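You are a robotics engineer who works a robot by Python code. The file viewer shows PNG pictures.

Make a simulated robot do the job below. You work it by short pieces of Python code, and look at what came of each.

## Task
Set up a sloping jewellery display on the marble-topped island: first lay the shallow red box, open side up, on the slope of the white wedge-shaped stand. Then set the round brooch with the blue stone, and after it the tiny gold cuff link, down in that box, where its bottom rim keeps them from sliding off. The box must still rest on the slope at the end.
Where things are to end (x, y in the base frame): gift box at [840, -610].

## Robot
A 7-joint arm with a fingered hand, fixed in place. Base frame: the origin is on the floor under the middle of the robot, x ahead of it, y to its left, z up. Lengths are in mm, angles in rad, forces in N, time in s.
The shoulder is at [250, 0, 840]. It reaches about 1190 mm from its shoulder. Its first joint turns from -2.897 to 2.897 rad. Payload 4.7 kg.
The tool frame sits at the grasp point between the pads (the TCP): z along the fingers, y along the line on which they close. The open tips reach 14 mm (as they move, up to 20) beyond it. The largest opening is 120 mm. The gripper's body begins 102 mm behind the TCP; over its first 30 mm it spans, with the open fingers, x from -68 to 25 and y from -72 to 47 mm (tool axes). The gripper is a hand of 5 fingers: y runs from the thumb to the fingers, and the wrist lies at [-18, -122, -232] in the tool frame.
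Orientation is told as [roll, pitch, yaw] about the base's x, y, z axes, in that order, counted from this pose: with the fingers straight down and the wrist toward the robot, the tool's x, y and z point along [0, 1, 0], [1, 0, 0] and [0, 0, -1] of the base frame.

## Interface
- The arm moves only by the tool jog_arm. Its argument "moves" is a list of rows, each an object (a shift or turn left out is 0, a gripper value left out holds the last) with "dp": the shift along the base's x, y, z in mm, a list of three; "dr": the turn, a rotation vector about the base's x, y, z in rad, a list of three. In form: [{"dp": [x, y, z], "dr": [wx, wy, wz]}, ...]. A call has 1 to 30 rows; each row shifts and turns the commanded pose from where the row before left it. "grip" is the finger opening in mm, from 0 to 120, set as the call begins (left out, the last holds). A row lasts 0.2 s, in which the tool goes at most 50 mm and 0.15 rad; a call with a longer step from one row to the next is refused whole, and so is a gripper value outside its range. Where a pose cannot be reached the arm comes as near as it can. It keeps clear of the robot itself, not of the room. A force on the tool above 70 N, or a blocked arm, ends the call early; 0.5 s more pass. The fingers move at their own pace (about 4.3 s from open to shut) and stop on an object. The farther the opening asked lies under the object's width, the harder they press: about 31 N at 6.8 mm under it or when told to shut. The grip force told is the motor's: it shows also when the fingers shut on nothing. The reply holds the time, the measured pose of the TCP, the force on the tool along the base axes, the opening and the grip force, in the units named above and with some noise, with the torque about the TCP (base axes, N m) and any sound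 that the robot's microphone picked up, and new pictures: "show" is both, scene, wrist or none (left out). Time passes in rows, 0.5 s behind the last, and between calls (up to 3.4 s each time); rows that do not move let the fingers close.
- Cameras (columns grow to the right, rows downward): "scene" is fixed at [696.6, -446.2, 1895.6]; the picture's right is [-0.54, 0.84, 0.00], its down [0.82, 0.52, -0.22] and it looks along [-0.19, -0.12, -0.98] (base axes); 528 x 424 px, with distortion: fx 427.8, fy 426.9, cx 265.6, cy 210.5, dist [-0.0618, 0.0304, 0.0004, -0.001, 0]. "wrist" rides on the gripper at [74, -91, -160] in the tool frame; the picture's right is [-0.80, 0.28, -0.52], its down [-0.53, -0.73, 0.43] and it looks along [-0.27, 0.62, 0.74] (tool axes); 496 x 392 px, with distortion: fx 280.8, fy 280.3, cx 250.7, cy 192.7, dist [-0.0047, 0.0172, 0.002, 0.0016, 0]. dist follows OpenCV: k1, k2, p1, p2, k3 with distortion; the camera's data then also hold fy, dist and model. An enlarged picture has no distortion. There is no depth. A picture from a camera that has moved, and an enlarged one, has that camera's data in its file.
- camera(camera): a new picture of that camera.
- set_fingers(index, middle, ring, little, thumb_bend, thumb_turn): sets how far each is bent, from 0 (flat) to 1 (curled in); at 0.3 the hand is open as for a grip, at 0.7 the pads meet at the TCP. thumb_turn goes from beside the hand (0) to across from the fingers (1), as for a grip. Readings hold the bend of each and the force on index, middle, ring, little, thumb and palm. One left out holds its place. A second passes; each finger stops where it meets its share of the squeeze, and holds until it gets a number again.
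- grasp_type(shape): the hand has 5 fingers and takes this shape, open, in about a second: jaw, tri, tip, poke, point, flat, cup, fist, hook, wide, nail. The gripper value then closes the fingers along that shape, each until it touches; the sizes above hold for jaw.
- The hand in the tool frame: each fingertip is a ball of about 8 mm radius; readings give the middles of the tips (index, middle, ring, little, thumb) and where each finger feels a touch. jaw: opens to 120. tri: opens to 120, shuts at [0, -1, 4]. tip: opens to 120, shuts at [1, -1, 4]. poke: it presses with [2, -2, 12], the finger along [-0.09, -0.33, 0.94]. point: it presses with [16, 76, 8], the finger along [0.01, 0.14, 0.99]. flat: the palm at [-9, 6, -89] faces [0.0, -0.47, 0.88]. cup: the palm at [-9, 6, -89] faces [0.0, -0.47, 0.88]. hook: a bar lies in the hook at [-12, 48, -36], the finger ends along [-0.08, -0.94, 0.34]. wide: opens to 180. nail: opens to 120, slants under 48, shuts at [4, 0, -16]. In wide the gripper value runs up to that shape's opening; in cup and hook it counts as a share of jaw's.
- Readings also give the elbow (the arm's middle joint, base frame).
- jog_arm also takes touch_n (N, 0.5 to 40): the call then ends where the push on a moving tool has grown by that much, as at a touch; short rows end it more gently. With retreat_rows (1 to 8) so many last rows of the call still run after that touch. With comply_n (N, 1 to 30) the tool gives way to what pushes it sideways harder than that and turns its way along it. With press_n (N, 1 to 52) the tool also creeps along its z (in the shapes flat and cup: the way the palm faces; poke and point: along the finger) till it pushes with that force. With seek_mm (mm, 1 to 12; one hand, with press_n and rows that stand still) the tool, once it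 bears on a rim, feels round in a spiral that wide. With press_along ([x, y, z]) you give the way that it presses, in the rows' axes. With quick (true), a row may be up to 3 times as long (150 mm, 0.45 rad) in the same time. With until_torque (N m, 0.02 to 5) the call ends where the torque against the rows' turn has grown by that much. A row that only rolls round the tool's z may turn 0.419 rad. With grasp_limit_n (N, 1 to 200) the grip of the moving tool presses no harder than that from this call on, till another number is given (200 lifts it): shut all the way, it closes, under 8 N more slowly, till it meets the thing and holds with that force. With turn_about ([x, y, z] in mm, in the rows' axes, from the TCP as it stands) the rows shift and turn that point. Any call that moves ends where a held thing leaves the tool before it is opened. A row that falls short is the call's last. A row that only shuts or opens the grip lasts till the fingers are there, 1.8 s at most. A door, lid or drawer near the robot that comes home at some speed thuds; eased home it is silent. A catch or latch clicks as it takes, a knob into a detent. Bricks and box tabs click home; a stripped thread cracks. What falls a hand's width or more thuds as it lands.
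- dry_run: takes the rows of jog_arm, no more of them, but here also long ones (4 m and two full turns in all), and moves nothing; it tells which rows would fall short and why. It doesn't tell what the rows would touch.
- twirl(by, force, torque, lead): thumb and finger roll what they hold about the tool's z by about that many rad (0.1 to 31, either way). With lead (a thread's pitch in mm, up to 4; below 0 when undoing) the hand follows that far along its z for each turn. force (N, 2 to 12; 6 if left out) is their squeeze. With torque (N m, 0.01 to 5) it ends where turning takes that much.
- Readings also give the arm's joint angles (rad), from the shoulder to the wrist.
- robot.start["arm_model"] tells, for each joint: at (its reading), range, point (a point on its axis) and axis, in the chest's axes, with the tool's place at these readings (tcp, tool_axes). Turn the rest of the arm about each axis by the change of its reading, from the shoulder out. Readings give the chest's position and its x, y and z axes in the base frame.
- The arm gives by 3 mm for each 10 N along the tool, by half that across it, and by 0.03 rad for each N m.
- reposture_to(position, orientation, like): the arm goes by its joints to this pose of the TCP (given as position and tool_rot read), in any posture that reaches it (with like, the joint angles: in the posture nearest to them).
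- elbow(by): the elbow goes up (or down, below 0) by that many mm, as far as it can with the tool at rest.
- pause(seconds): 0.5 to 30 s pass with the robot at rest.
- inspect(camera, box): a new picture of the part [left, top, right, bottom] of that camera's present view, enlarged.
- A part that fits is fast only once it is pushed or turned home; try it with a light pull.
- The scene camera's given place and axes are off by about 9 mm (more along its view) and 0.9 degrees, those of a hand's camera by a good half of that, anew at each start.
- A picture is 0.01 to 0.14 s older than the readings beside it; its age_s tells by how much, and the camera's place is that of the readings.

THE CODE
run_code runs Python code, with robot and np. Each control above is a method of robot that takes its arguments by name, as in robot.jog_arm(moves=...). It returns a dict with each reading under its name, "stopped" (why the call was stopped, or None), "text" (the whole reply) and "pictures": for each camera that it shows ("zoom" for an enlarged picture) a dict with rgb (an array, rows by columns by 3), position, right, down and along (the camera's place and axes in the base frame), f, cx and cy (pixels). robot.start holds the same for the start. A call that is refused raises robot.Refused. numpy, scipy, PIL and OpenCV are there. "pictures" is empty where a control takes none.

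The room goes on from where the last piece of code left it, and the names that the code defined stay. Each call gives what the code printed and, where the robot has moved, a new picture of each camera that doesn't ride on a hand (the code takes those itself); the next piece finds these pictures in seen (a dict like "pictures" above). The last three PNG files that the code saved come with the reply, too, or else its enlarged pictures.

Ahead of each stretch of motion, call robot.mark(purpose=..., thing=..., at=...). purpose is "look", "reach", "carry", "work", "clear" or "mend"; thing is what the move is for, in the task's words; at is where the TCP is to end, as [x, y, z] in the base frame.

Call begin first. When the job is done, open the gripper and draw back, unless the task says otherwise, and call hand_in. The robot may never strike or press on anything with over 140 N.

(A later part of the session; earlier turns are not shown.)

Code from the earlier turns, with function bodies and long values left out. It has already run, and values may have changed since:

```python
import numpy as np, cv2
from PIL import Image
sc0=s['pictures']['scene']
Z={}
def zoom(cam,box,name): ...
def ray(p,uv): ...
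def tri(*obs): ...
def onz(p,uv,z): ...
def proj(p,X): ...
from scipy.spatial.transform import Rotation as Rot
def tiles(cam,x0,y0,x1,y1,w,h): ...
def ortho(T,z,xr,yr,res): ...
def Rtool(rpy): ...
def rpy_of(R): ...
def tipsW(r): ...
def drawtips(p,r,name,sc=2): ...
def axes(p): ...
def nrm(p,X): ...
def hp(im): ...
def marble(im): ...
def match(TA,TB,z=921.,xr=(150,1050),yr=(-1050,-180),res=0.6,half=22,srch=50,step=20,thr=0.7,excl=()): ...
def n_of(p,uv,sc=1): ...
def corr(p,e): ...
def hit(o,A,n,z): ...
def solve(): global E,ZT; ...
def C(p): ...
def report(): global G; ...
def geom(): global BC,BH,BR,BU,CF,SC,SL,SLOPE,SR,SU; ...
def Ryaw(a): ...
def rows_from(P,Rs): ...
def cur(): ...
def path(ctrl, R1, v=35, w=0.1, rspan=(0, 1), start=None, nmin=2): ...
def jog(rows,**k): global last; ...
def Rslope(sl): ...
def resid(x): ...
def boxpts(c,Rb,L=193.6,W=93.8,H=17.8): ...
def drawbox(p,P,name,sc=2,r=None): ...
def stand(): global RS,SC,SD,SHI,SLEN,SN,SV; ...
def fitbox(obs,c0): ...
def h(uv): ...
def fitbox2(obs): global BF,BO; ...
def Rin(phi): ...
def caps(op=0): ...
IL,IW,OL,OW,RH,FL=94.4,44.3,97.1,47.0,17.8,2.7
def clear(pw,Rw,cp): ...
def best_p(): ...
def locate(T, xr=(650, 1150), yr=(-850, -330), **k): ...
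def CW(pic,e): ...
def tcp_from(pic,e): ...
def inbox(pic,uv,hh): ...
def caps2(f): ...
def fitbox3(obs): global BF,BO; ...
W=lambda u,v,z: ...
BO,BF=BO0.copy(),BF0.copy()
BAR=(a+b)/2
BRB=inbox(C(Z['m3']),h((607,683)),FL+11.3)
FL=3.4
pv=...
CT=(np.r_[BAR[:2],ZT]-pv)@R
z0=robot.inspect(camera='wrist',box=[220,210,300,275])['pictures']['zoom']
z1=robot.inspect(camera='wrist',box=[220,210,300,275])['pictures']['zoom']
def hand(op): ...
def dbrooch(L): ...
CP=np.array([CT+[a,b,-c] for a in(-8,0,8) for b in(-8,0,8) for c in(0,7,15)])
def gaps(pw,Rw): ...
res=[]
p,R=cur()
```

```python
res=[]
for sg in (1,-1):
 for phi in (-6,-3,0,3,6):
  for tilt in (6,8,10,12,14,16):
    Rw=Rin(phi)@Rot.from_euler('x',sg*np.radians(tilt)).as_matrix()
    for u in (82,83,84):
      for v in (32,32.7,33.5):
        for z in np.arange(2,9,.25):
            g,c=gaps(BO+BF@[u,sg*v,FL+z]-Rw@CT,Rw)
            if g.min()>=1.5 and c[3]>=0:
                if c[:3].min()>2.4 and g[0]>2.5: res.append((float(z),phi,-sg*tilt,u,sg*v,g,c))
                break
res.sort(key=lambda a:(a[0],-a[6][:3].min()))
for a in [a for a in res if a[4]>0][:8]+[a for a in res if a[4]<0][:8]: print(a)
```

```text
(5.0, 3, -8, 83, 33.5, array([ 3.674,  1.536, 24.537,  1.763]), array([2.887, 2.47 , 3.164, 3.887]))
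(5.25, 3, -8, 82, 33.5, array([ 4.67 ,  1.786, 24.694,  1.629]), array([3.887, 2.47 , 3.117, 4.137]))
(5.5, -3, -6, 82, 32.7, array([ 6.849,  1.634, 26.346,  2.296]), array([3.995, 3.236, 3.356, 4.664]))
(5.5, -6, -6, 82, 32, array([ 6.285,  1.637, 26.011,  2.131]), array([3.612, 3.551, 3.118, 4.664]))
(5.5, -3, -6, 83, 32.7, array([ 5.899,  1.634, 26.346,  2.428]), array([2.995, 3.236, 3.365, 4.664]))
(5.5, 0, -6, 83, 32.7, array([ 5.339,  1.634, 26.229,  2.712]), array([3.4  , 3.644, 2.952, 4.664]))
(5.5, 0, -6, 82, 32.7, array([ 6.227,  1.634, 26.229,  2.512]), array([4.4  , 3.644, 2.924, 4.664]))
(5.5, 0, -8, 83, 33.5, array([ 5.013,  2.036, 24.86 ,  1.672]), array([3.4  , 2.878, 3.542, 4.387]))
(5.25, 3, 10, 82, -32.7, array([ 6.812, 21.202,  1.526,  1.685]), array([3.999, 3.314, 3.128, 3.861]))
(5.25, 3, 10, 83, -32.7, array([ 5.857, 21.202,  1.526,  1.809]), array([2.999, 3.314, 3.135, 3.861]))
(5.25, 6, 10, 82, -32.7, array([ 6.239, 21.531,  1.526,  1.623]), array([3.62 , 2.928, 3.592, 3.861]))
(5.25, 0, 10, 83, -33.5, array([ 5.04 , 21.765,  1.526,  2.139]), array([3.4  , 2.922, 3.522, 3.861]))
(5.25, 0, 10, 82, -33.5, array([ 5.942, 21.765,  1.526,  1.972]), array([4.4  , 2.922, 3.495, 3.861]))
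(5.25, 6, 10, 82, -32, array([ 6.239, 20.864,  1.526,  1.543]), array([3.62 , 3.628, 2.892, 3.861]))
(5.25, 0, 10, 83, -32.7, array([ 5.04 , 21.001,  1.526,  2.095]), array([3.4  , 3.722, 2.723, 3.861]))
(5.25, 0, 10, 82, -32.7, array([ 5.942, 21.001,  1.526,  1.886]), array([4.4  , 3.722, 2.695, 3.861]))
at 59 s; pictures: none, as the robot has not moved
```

```python
RQ=Rin(1)@Rot.from_euler('x',-np.radians(10)).as_matrix()
PQ=BO+BF@[83,-33,FL+5.2]-RQ@CT
p,R=cur()
rows,P,Rs=path([p+[5,0,140],[640,-560,1100],PQ+SN*130+[-50,-10,0],PQ+SN*22],RQ,v=38,w=0.10,rspan=(0.08,0.9))
print(len(rows),min(clear(a,b,hand(0))[:3].min() for a,b in zip(P,Rs)))
t=robot.dry_run(moves=rows+[dict(dp=[float(v) for v in -SN*22])])['text'];print(t)
if t.startswith('every'):
    robot.mark(purpose='carry',thing='tiny gold cuff link',at=[float(v) for v in PQ])
    r=jog(rows)
    p,R=cur();T,_=tiles('wrist',0,0,300,392,110,86);ev=locate(T);pv=tcp_from(T[0],ev);print(pv,P[-1],rpy_of(RQ),'cuff in box',(pv+R@CT-BO)@BF)
    Z['d2']=robot.inspect(camera='wrist',box=[130,160,370,380])['pictures']['zoom'];drawbox(CW(Z['d2'],ev),boxpts(BO,BF),'d2')
    z1=robot.inspect(camera='wrist',box=[220,210,300,275])['pictures']['zoom']
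    Image.fromarray(np.hstack([z0['rgb'],z1['rgb']])).resize((1488,582),Image.LANCZOS).save('a.png')
    Z['d1']=robot.inspect(camera='scene',box=[100,262,205,378])['pictures']['zoom'];drawbox(C(Z['d1']),boxpts(BO,BF),'d1')
```

```text
23 21.268221420683368
every row is in reach
fingertips at the last pose, as now bent (base frame): [[948.0, -581.0, 993.0], [930.0, -562.0, 1042.0], [914.0, -571.0, 1055.0], [906.0, -577.0, 1065.0], [925.0, -562.0, 990.0]]
time_s: 64.1
position: [937.1, -574.1, 998.0]
tool_rot: [-0.311, -0.155, -0.695]
ft_force: [0.2, -0.1, 0.7]
ft_torque: [0.0, 0.03, 0.0]
grip_width: 12.7
gripper_force: 4.1
shape: nail
bend: [0.74, 0.98, 1.0, 1.0, 0.48, 1.0]
finger forces: [2.9, 0.0, 0.0, 0.1, 3.0, 0.0]
fingertips: [[3.9, 14.3, -16.0], [-10.0, -3.6, -66.6], [-30.6, -6.5, -74.3], [-42.8, -8.1, -80.9], [2.9, -16.4, -16.7]]
touch: [[2.4, 8.5, -12.5], -, -, -, [3.0, -7.8, -15.1]]
joint angles: [0.613, 0.436, 0.241, 1.021, -0.508, 0.681, 0.271]
elbow: [485.3, -165.4, 1227.2]
joints allow a turn about the tool's z of: [1.396, -1.222]
chest position: [257.9, -13.1, 842.2]
chest axes: [[1.0, 0.0001, -0.0084], [0.0, 0.9999, 0.0148], [0.0084, -0.0148, 0.9999]]
matches 277 167 mean shift [-17.885  -5.729   0.   ]
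view err [ 0.154  1.014 -0.995  0.001  0.001 -0.001] [0.337 0.329 0.222]
[ 936.637 -574.824  998.007] [ 938.273 -573.445  998.588] [-0.315 -0.156 -0.694] cuff in box [ 81.163 -32.771  29.409]
at 64 s; pictures: scene, d2.png, a.png, d1.png
```

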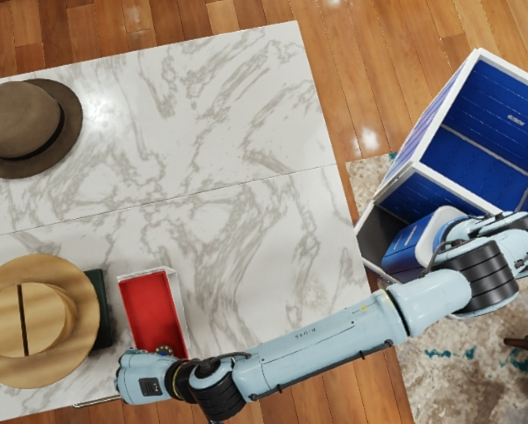

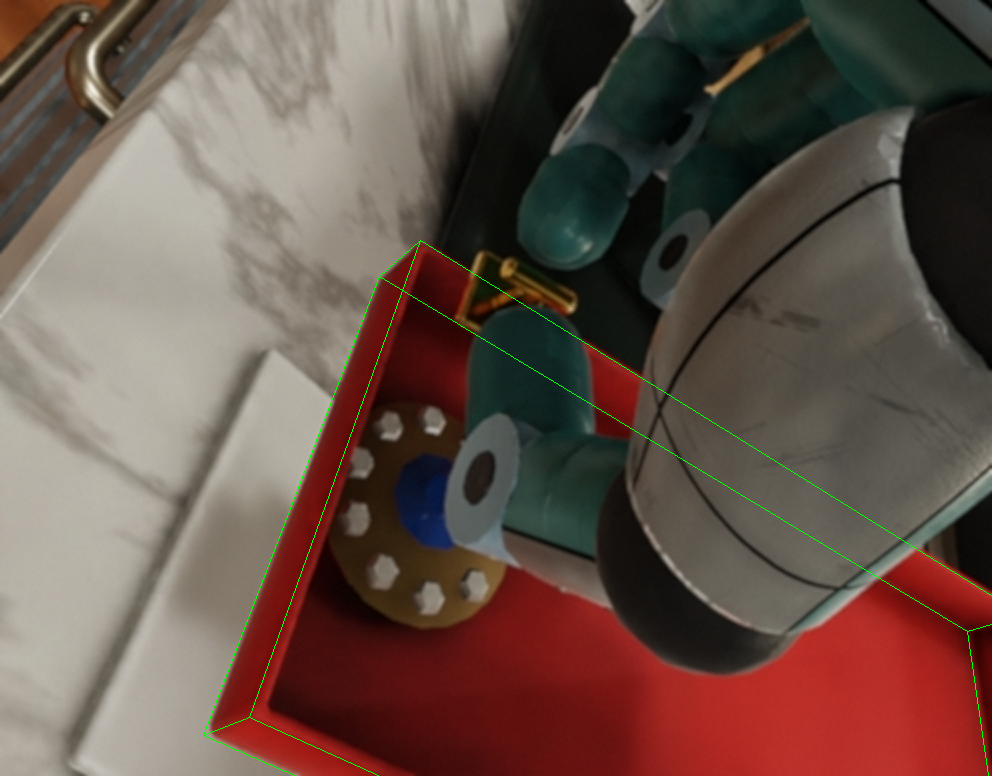

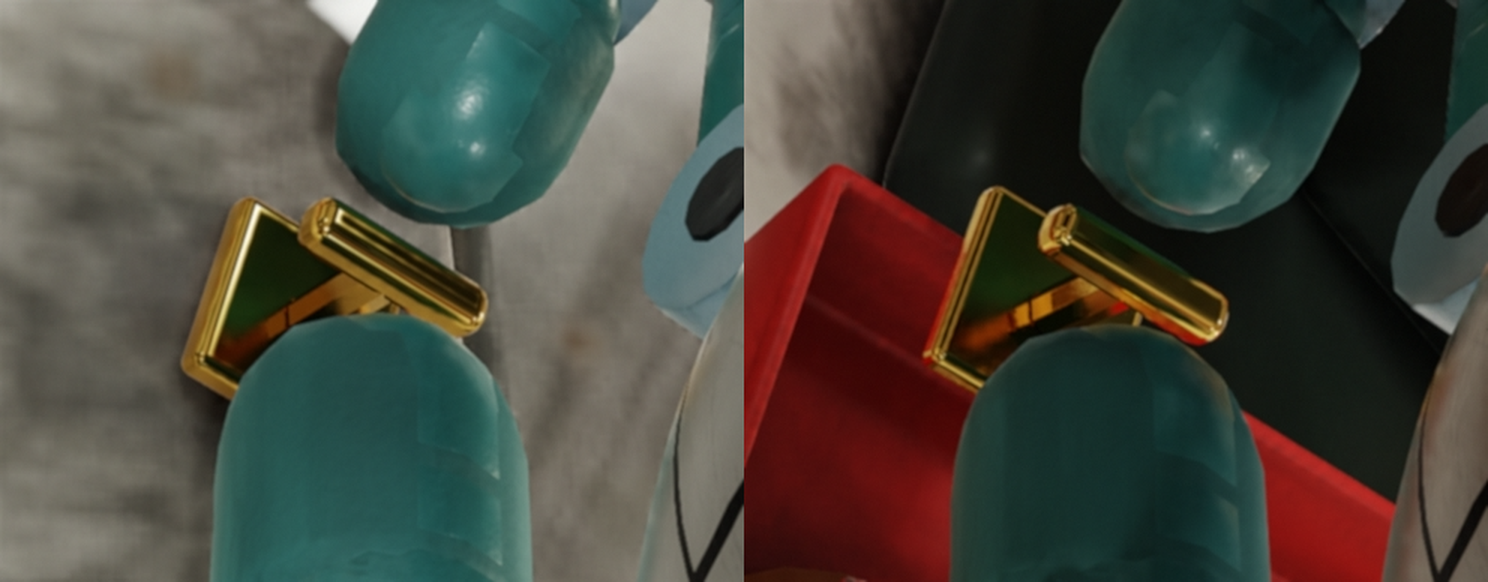

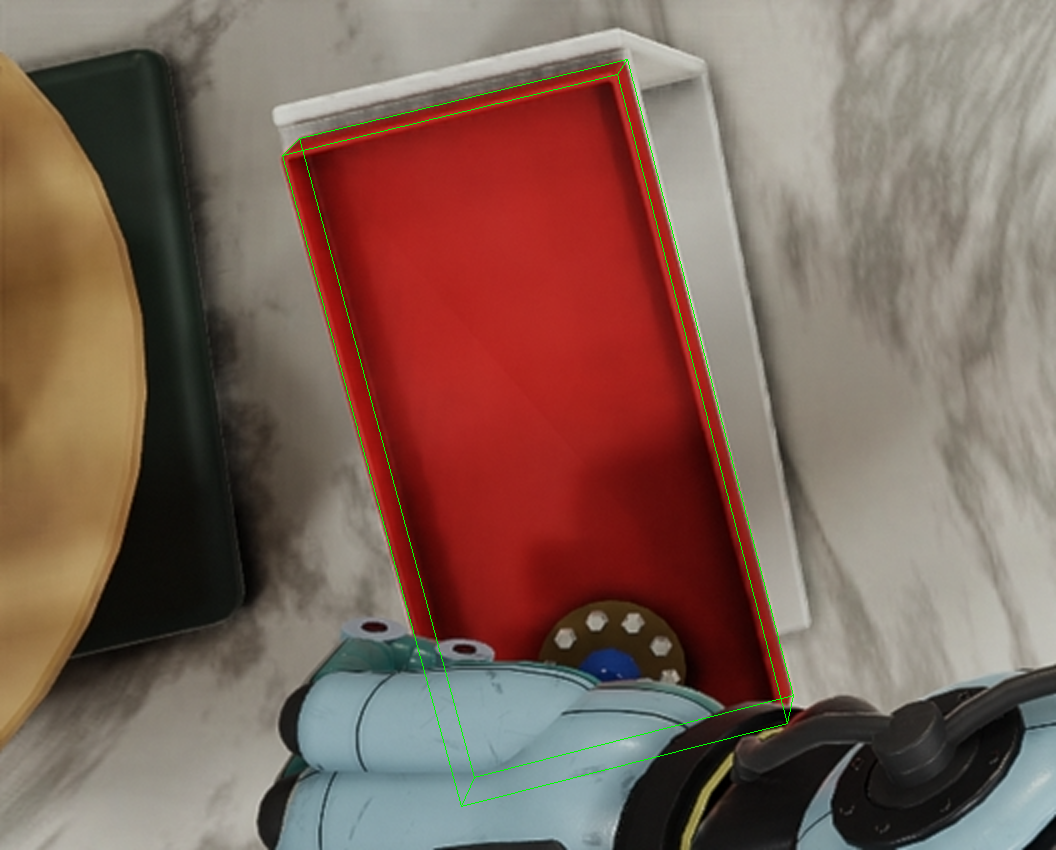

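```python
CT2=CT+[0,0.6,0]
PQ=BO+BF@[83,-33,FL+4.9]-R@CT2
d=PQ-pv;dn=-d@SN;sh=d+SN*dn;print(dn,sh)
st=np.array([3,5,5,4,2.5,1.5]);st=st/st.sum()*dn;fr=[.4,.4,.2,0,0,0]
r=jog([dict(dp=[float(v) for v in -SN*a+sh*b]) for a,b in zip(st,fr)],touch_n=1.2)
p,R=cur();T,_=tiles('wrist',0,0,300,392,110,86);ev=locate(T);pv=tcp_from(T[0],ev);print('cuff in box',(pv+R@CT2-BO)@BF,gaps(pv,R))
Z['d2']=robot.inspect(camera='wrist',box=[170,180,340,360])['pictures']['zoom'];drawbox(CW(Z['d2'],ev),boxpts(BO,BF),'d2')
Z['d1']=robot.inspect(camera='scene',box=[100,262,205,378])['pictures']['zoom'];drawbox(C(Z['d1']),boxpts(BO,BF),'d1')
```

```text
21.212526040687518 [ 0.941  1.507 -0.558]
time_s: 65.7
position: [933.7, -576.1, 977.4]
tool_rot: [-0.311, -0.156, -0.695]
ft_force: [-0.7, -0.5, 0.7]
ft_torque: [0.0, -0.02, -0.03]
grip_width: 12.4
gripper_force: 4.5
shape: nail
bend: [0.73, 0.98, 1.0, 1.0, 0.48, 1.0]
finger forces: [2.5, 0.0, 0.1, 0.0, 2.5, 0.0]
fingertips: [[3.5, 14.8, -15.2], [-9.9, -3.2, -65.8], [-30.6, -6.5, -74.3], [-42.8, -8.1, -80.9], [2.9, -16.4, -16.7]]
touch: [[4.0, 8.3, -14.9], -, -, -, [2.5, -8.0, -14.8]]
joint angles: [0.618, 0.424, 0.267, 1.051, -0.531, 0.639, 0.298]
elbow: [487.2, -166.7, 1222.8]
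joints allow a turn about the tool's z of: [1.571, -1.222]
chest position: [257.8, -13.1, 842.2]
chest axes: [[1.0, 0.0001, -0.0084], [0.0, 0.9999, 0.0148], [0.0084, -0.0148, 0.9999]]
matches 274 171 mean shift [-17.593  -3.829   0.   ]
view err [-1.302  0.436  0.257 -0.001  0.001 -0.   ] [0.297 0.304 0.233]
cuff in box [ 83.861 -32.498   8.449] (array([ 4.53 , 20.228,  1.25 ,  1.823]), array([2.418, 4.374, 2.12 , 3.528]))
at 66 s; pictures: scene, d2.png, d1.png
```

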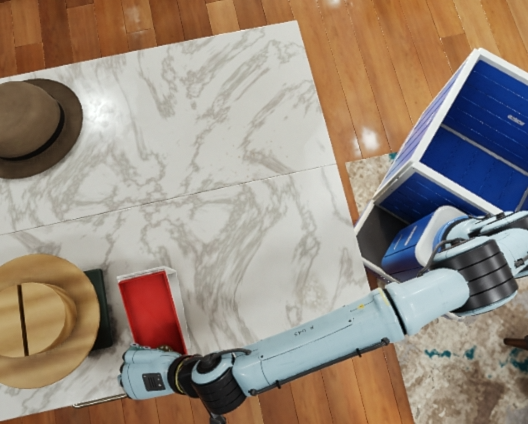

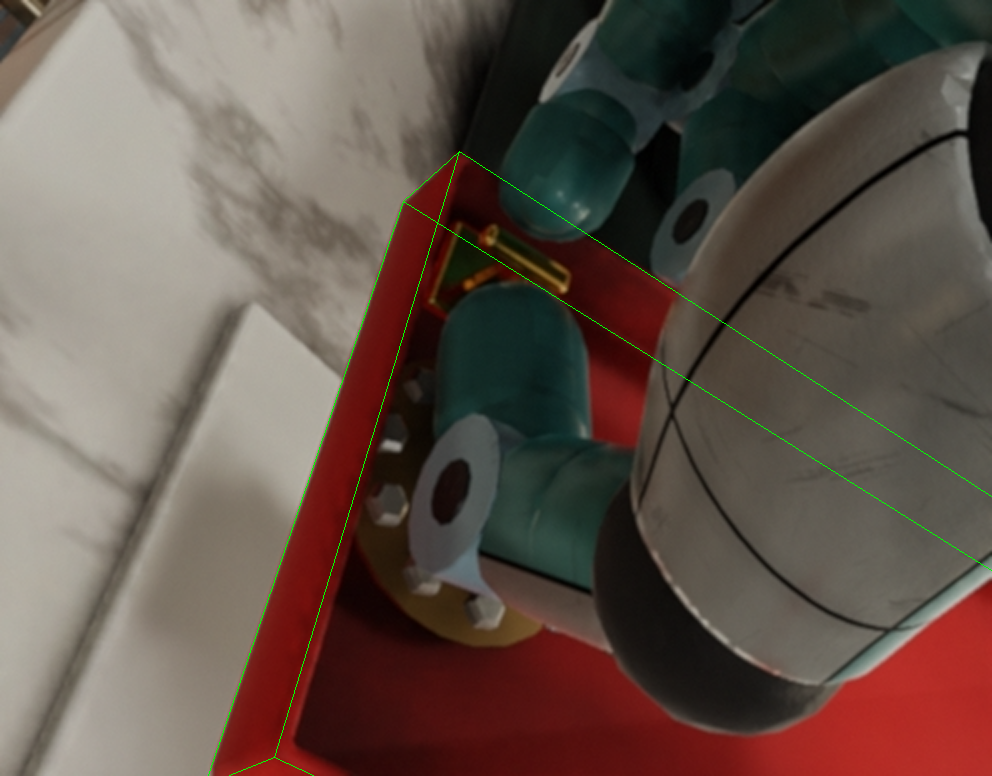

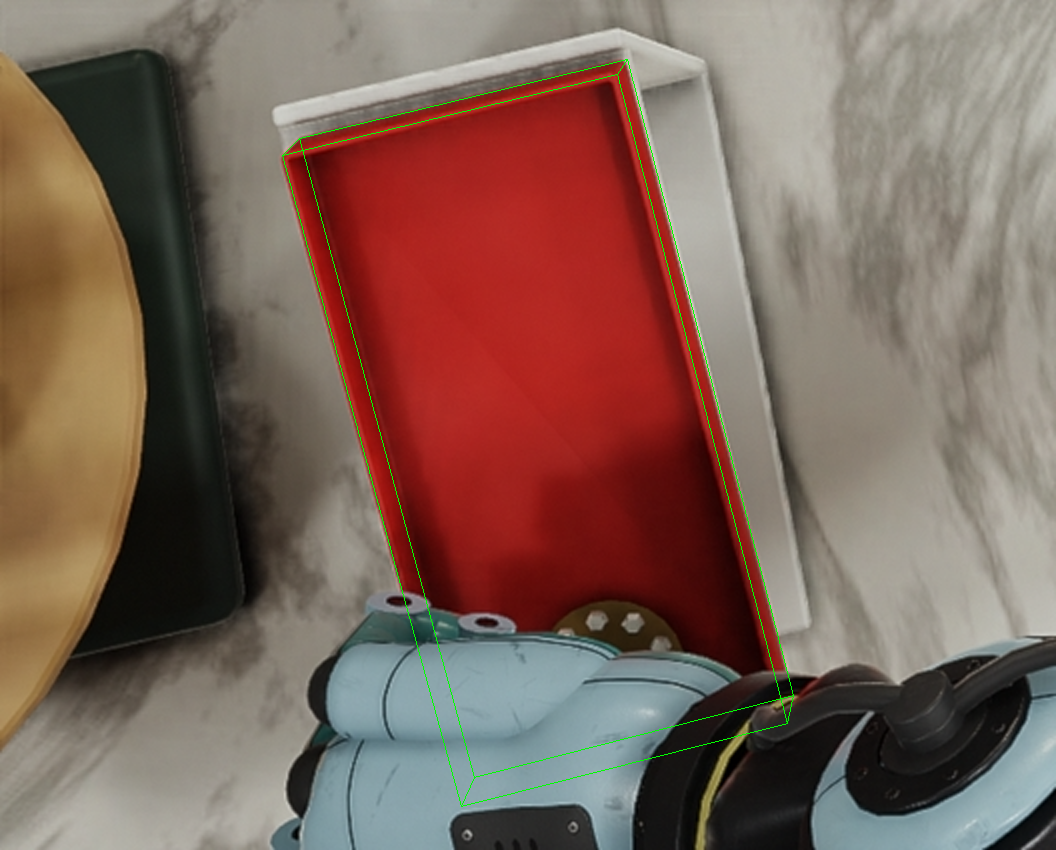

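```python
robot.mark(purpose='clear',thing='tiny gold cuff link',at=[float(v) for v in pv])
r=jog([dict(dp=[0,0,0])],grip=20)
p,R=cur();T,_=tiles('wrist',0,0,300,392,110,86);ev=locate(T);pv=tcp_from(T[0],ev)
Z['d2']=robot.inspect(camera='wrist',box=[190,195,310,310])['pictures']['zoom']
q=CW(Z['d2'],ev);q['rgb']=(255*(q['rgb']/255.)**0.6).astype(np.uint8);drawbox(q,boxpts(BO,BF),'d2')
Z['d1']=robot.inspect(camera='scene',box=[100,262,205,378])['pictures']['zoom'];drawbox(C(Z['d1']),boxpts(BO,BF),'d1')
```

```text
time_s: 67.4
position: [933.8, -576.1, 977.5]
tool_rot: [-0.311, -0.156, -0.695]
ft_force: [-0.1, -0.2, 0.6]
mean force: [-0.22, -0.1, 0.03]
ft_torque: [0.01, -0.04, -0.02]
grip_width: 20.8
gripper_force: 0.1
shape: nail
bend: [0.72, 0.93, 0.96, 0.96, 0.48, 1.0]
finger forces: [0.0, 0.0, 0.1, 0.1, 0.0, 0.0]
fingertips: [[3.0, 18.5, -14.3], [-10.0, -3.5, -56.0], [-30.2, -6.9, -68.4], [-43.4, -10.2, -74.2], [3.6, -19.3, -16.5]]
joint angles: [0.618, 0.424, 0.267, 1.051, -0.531, 0.639, 0.298]
elbow: [487.2, -166.7, 1222.8]
joints allow a turn about the tool's z of: [1.571, -1.222]
chest position: [257.8, -13.1, 842.2]
chest axes: [[1.0, 0.0001, -0.0084], [0.0, 0.9999, 0.0148], [0.0084, -0.0148, 0.9999]]
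matches 287 179 mean shift [-17.619  -3.847   0.   ]
view err [-1.24   0.608  0.256 -0.     0.001 -0.   ] [0.295 0.302 0.226]
at 67 s; pictures: scene, d2.png, d1.png
```

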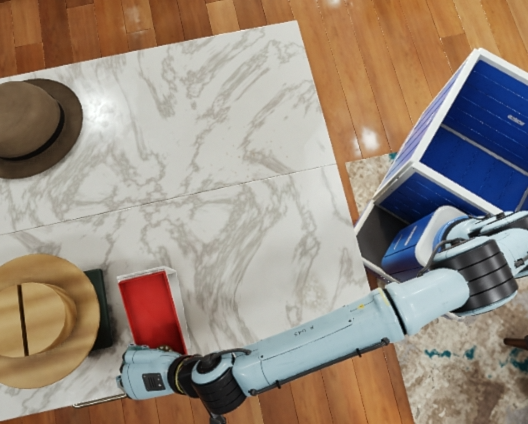

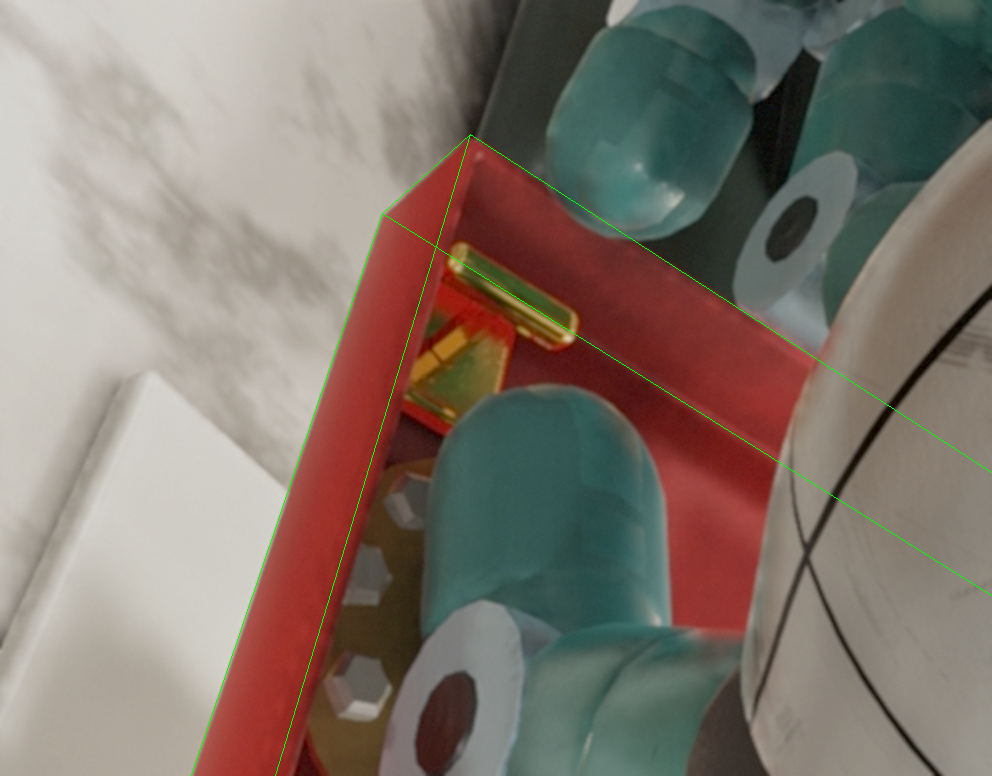

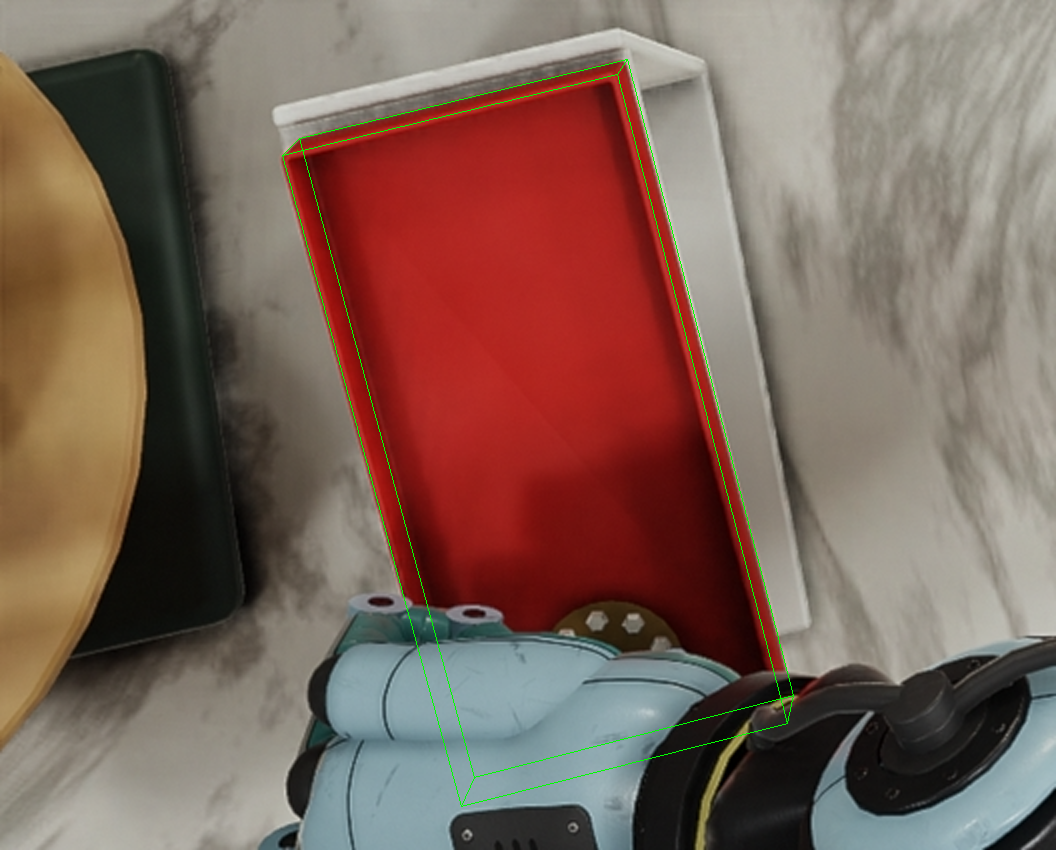

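```python
END=np.array([790,-420,1130.])
robot.mark(purpose='clear',thing='tiny gold cuff link',at=[float(v) for v in END])
p,R=cur();RE=Ryaw(-0.695)
rowsA,P,_=path([p+SN*45],R,v=18)
rowsB,P2,_=path([P[-1]+[0,10,70],END],RE,v=40,start=(P[-1],R))
t=robot.dry_run(moves=rowsA+rowsB)['text'];print(t)
if t.startswith('every'):
    jog(rowsA);jog(rowsB,grip=120)
    Z['f1']=robot.inspect(camera='scene',box=[100,262,205,378])['pictures']['zoom'];drawbox(C(Z['f1']),boxpts(BO,BF),'f1')
    Z['f2']=robot.inspect(camera='scene',box=[130,330,195,380])['pictures']['zoom'];Image.fromarray(Z['f2']['rgb']).resize((1056,850),Image.LANCZOS).save('f2.png')
    sf=robot.camera(camera='scene')['pictures']['scene']
    Image.fromarray(np.hstack([sc0['rgb'],sf['rgb']])).resize((1584,636),Image.LANCZOS).save('f3.png')
```

```text
every row is in reach
fingertips at the last pose, as now bent (base frame): [[807.0, -431.0, 1144.0], [781.0, -426.0, 1186.0], [766.0, -440.0, 1198.0], [755.0, -448.0, 1204.0], [777.0, -406.0, 1146.0]]
time_s: 68.8
position: [943.2, -566.5, 1020.7]
tool_rot: [-0.311, -0.156, -0.695]
ft_force: [-0.2, -0.9, -0.3]
ft_torque: [0.02, 0.02, -0.04]
grip_width: 20.9
gripper_force: 0.1
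shape: nail
bend: [0.72, 0.93, 0.95, 0.96, 0.48, 1.0]
finger forces: [0.0, 0.1, 0.0, 0.1, 0.0, 0.0]
fingertips: [[3.0, 18.5, -14.3], [-10.0, -3.5, -56.0], [-29.9, -9.0, -66.3], [-43.4, -10.2, -74.2], [3.6, -19.3, -16.5]]
joint angles: [0.599, 0.45, 0.215, 0.986, -0.494, 0.73, 0.255]
elbow: [488.9, -165.6, 1224.2]
joints allow a turn about the tool's z of: [1.396, -1.047]
chest position: [257.9, -13.1, 842.2]
chest axes: [[1.0, 0.0001, -0.0084], [0.0, 0.9999, 0.0148], [0.0084, -0.0148, 0.9999]]
time_s: 71.1
position: [790.9, -421.0, 1128.8]
tool_rot: [0.0, -0.008, -0.7]
ft_force: [-0.2, -0.7, 0.4]
ft_torque: [0.01, 0.0, 0.0]
grip_width: 114.9
gripper_force: 0.2
shape: nail
bend: [0.31, 0.93, 0.95, 0.96, 0.25, 0.97]
finger forces: [0.1, 0.0, 0.0, 0.0, 0.0, 0.1]
fingertips: [[0.2, 65.8, 3.8], [-10.0, -3.5, -56.0], [-29.9, -9.0, -66.3], [-43.4, -10.2, -74.2], [0.2, -68.9, 2.7]]
joint angles: [0.67, 0.042, 0.194, 1.306, -0.028, 0.932, 0.037]
elbow: [332.6, -68.5, 1312.0]
joints allow a turn about the tool's z of: [1.745, -1.745]
chest position: [257.8, -13.0, 842.2]
chest axes: [[1.0, 0.0001, -0.0083], [0.0, 0.9999, 0.0147], [0.0083, -0.0147, 0.9999]]
at 71 s; pictures: scene, f1.png, f2.png, f3.png
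```

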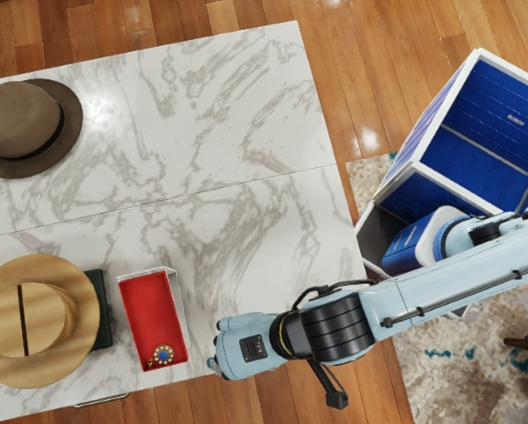

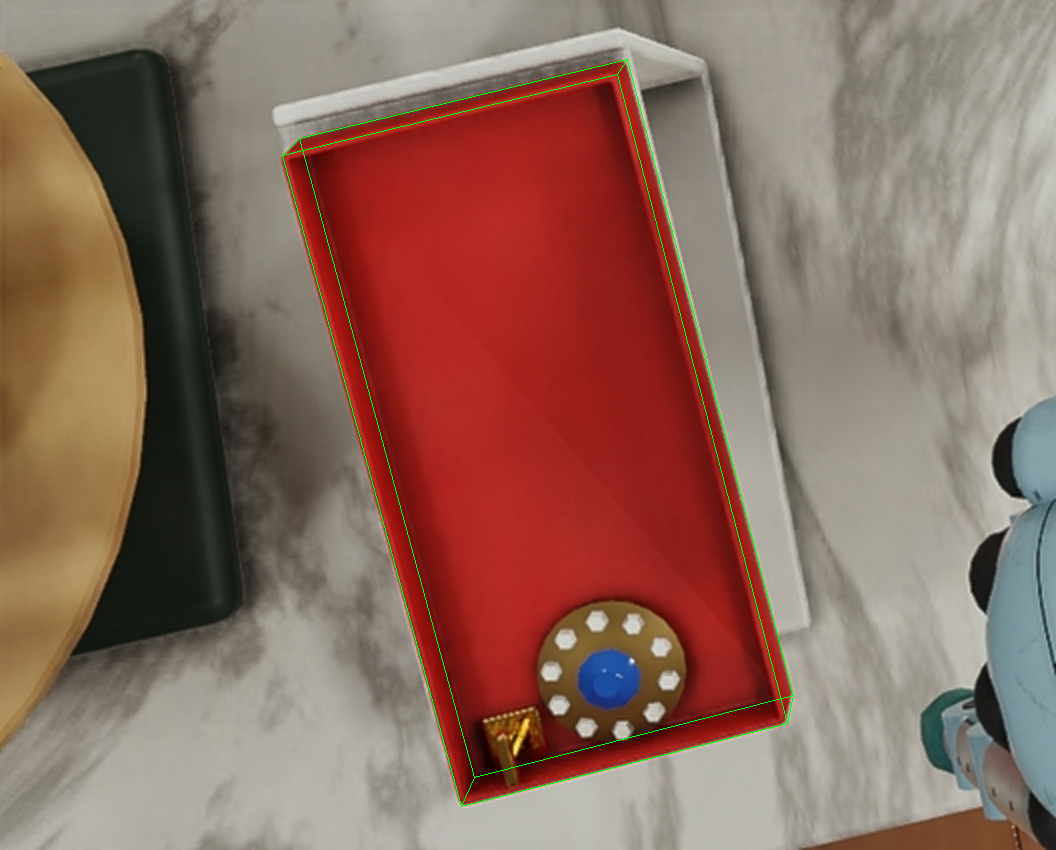

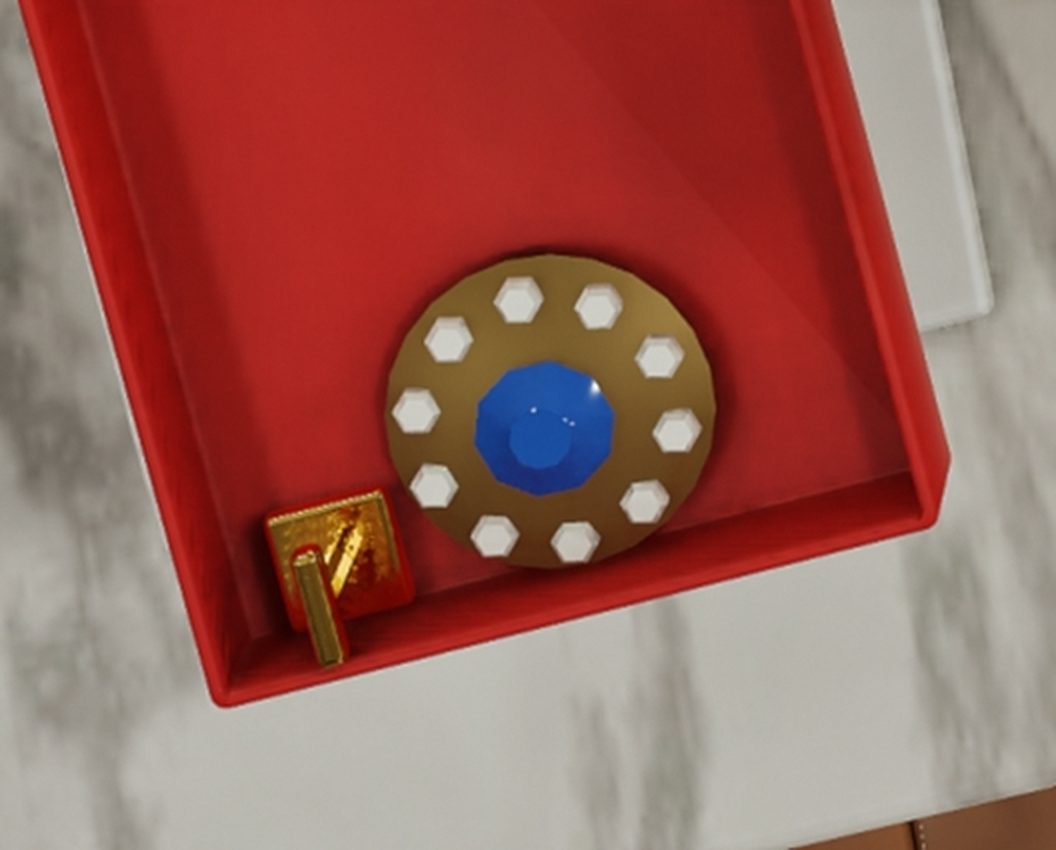

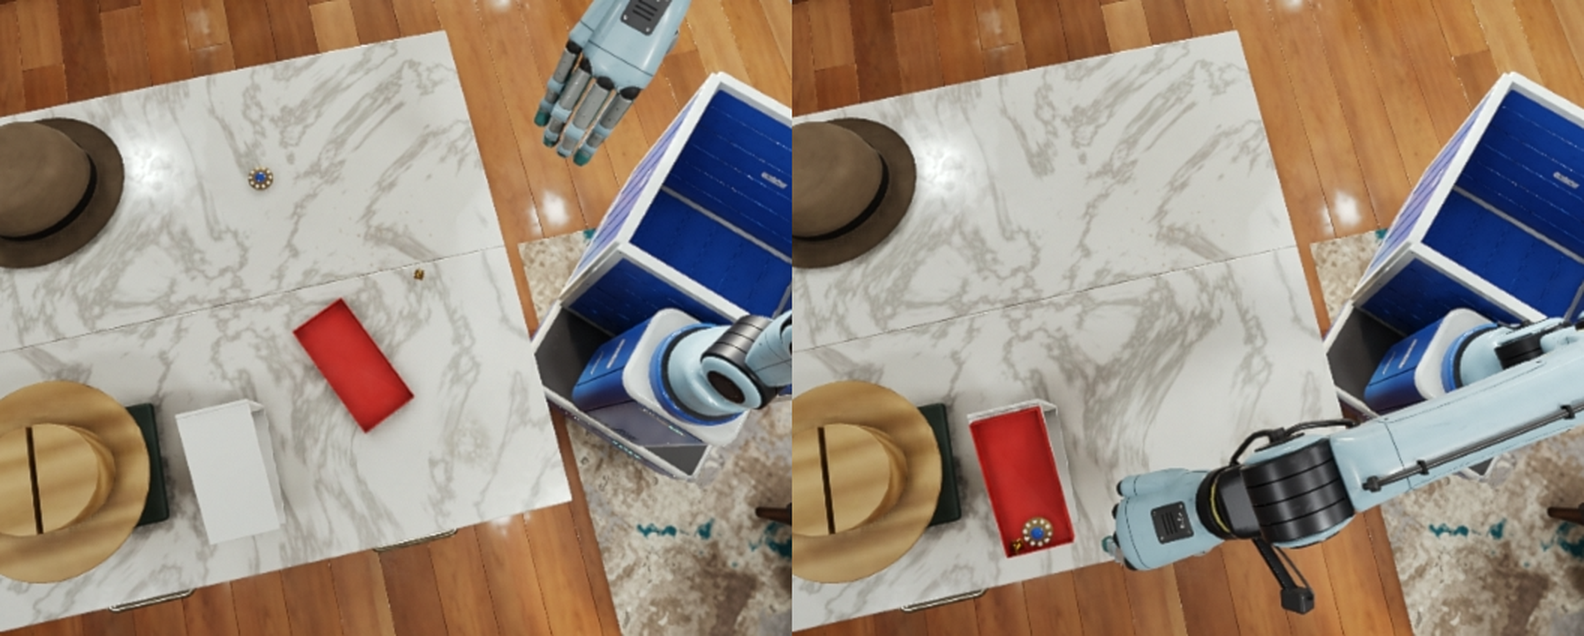

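Request:
hand_in()

```text
Handed in.
```

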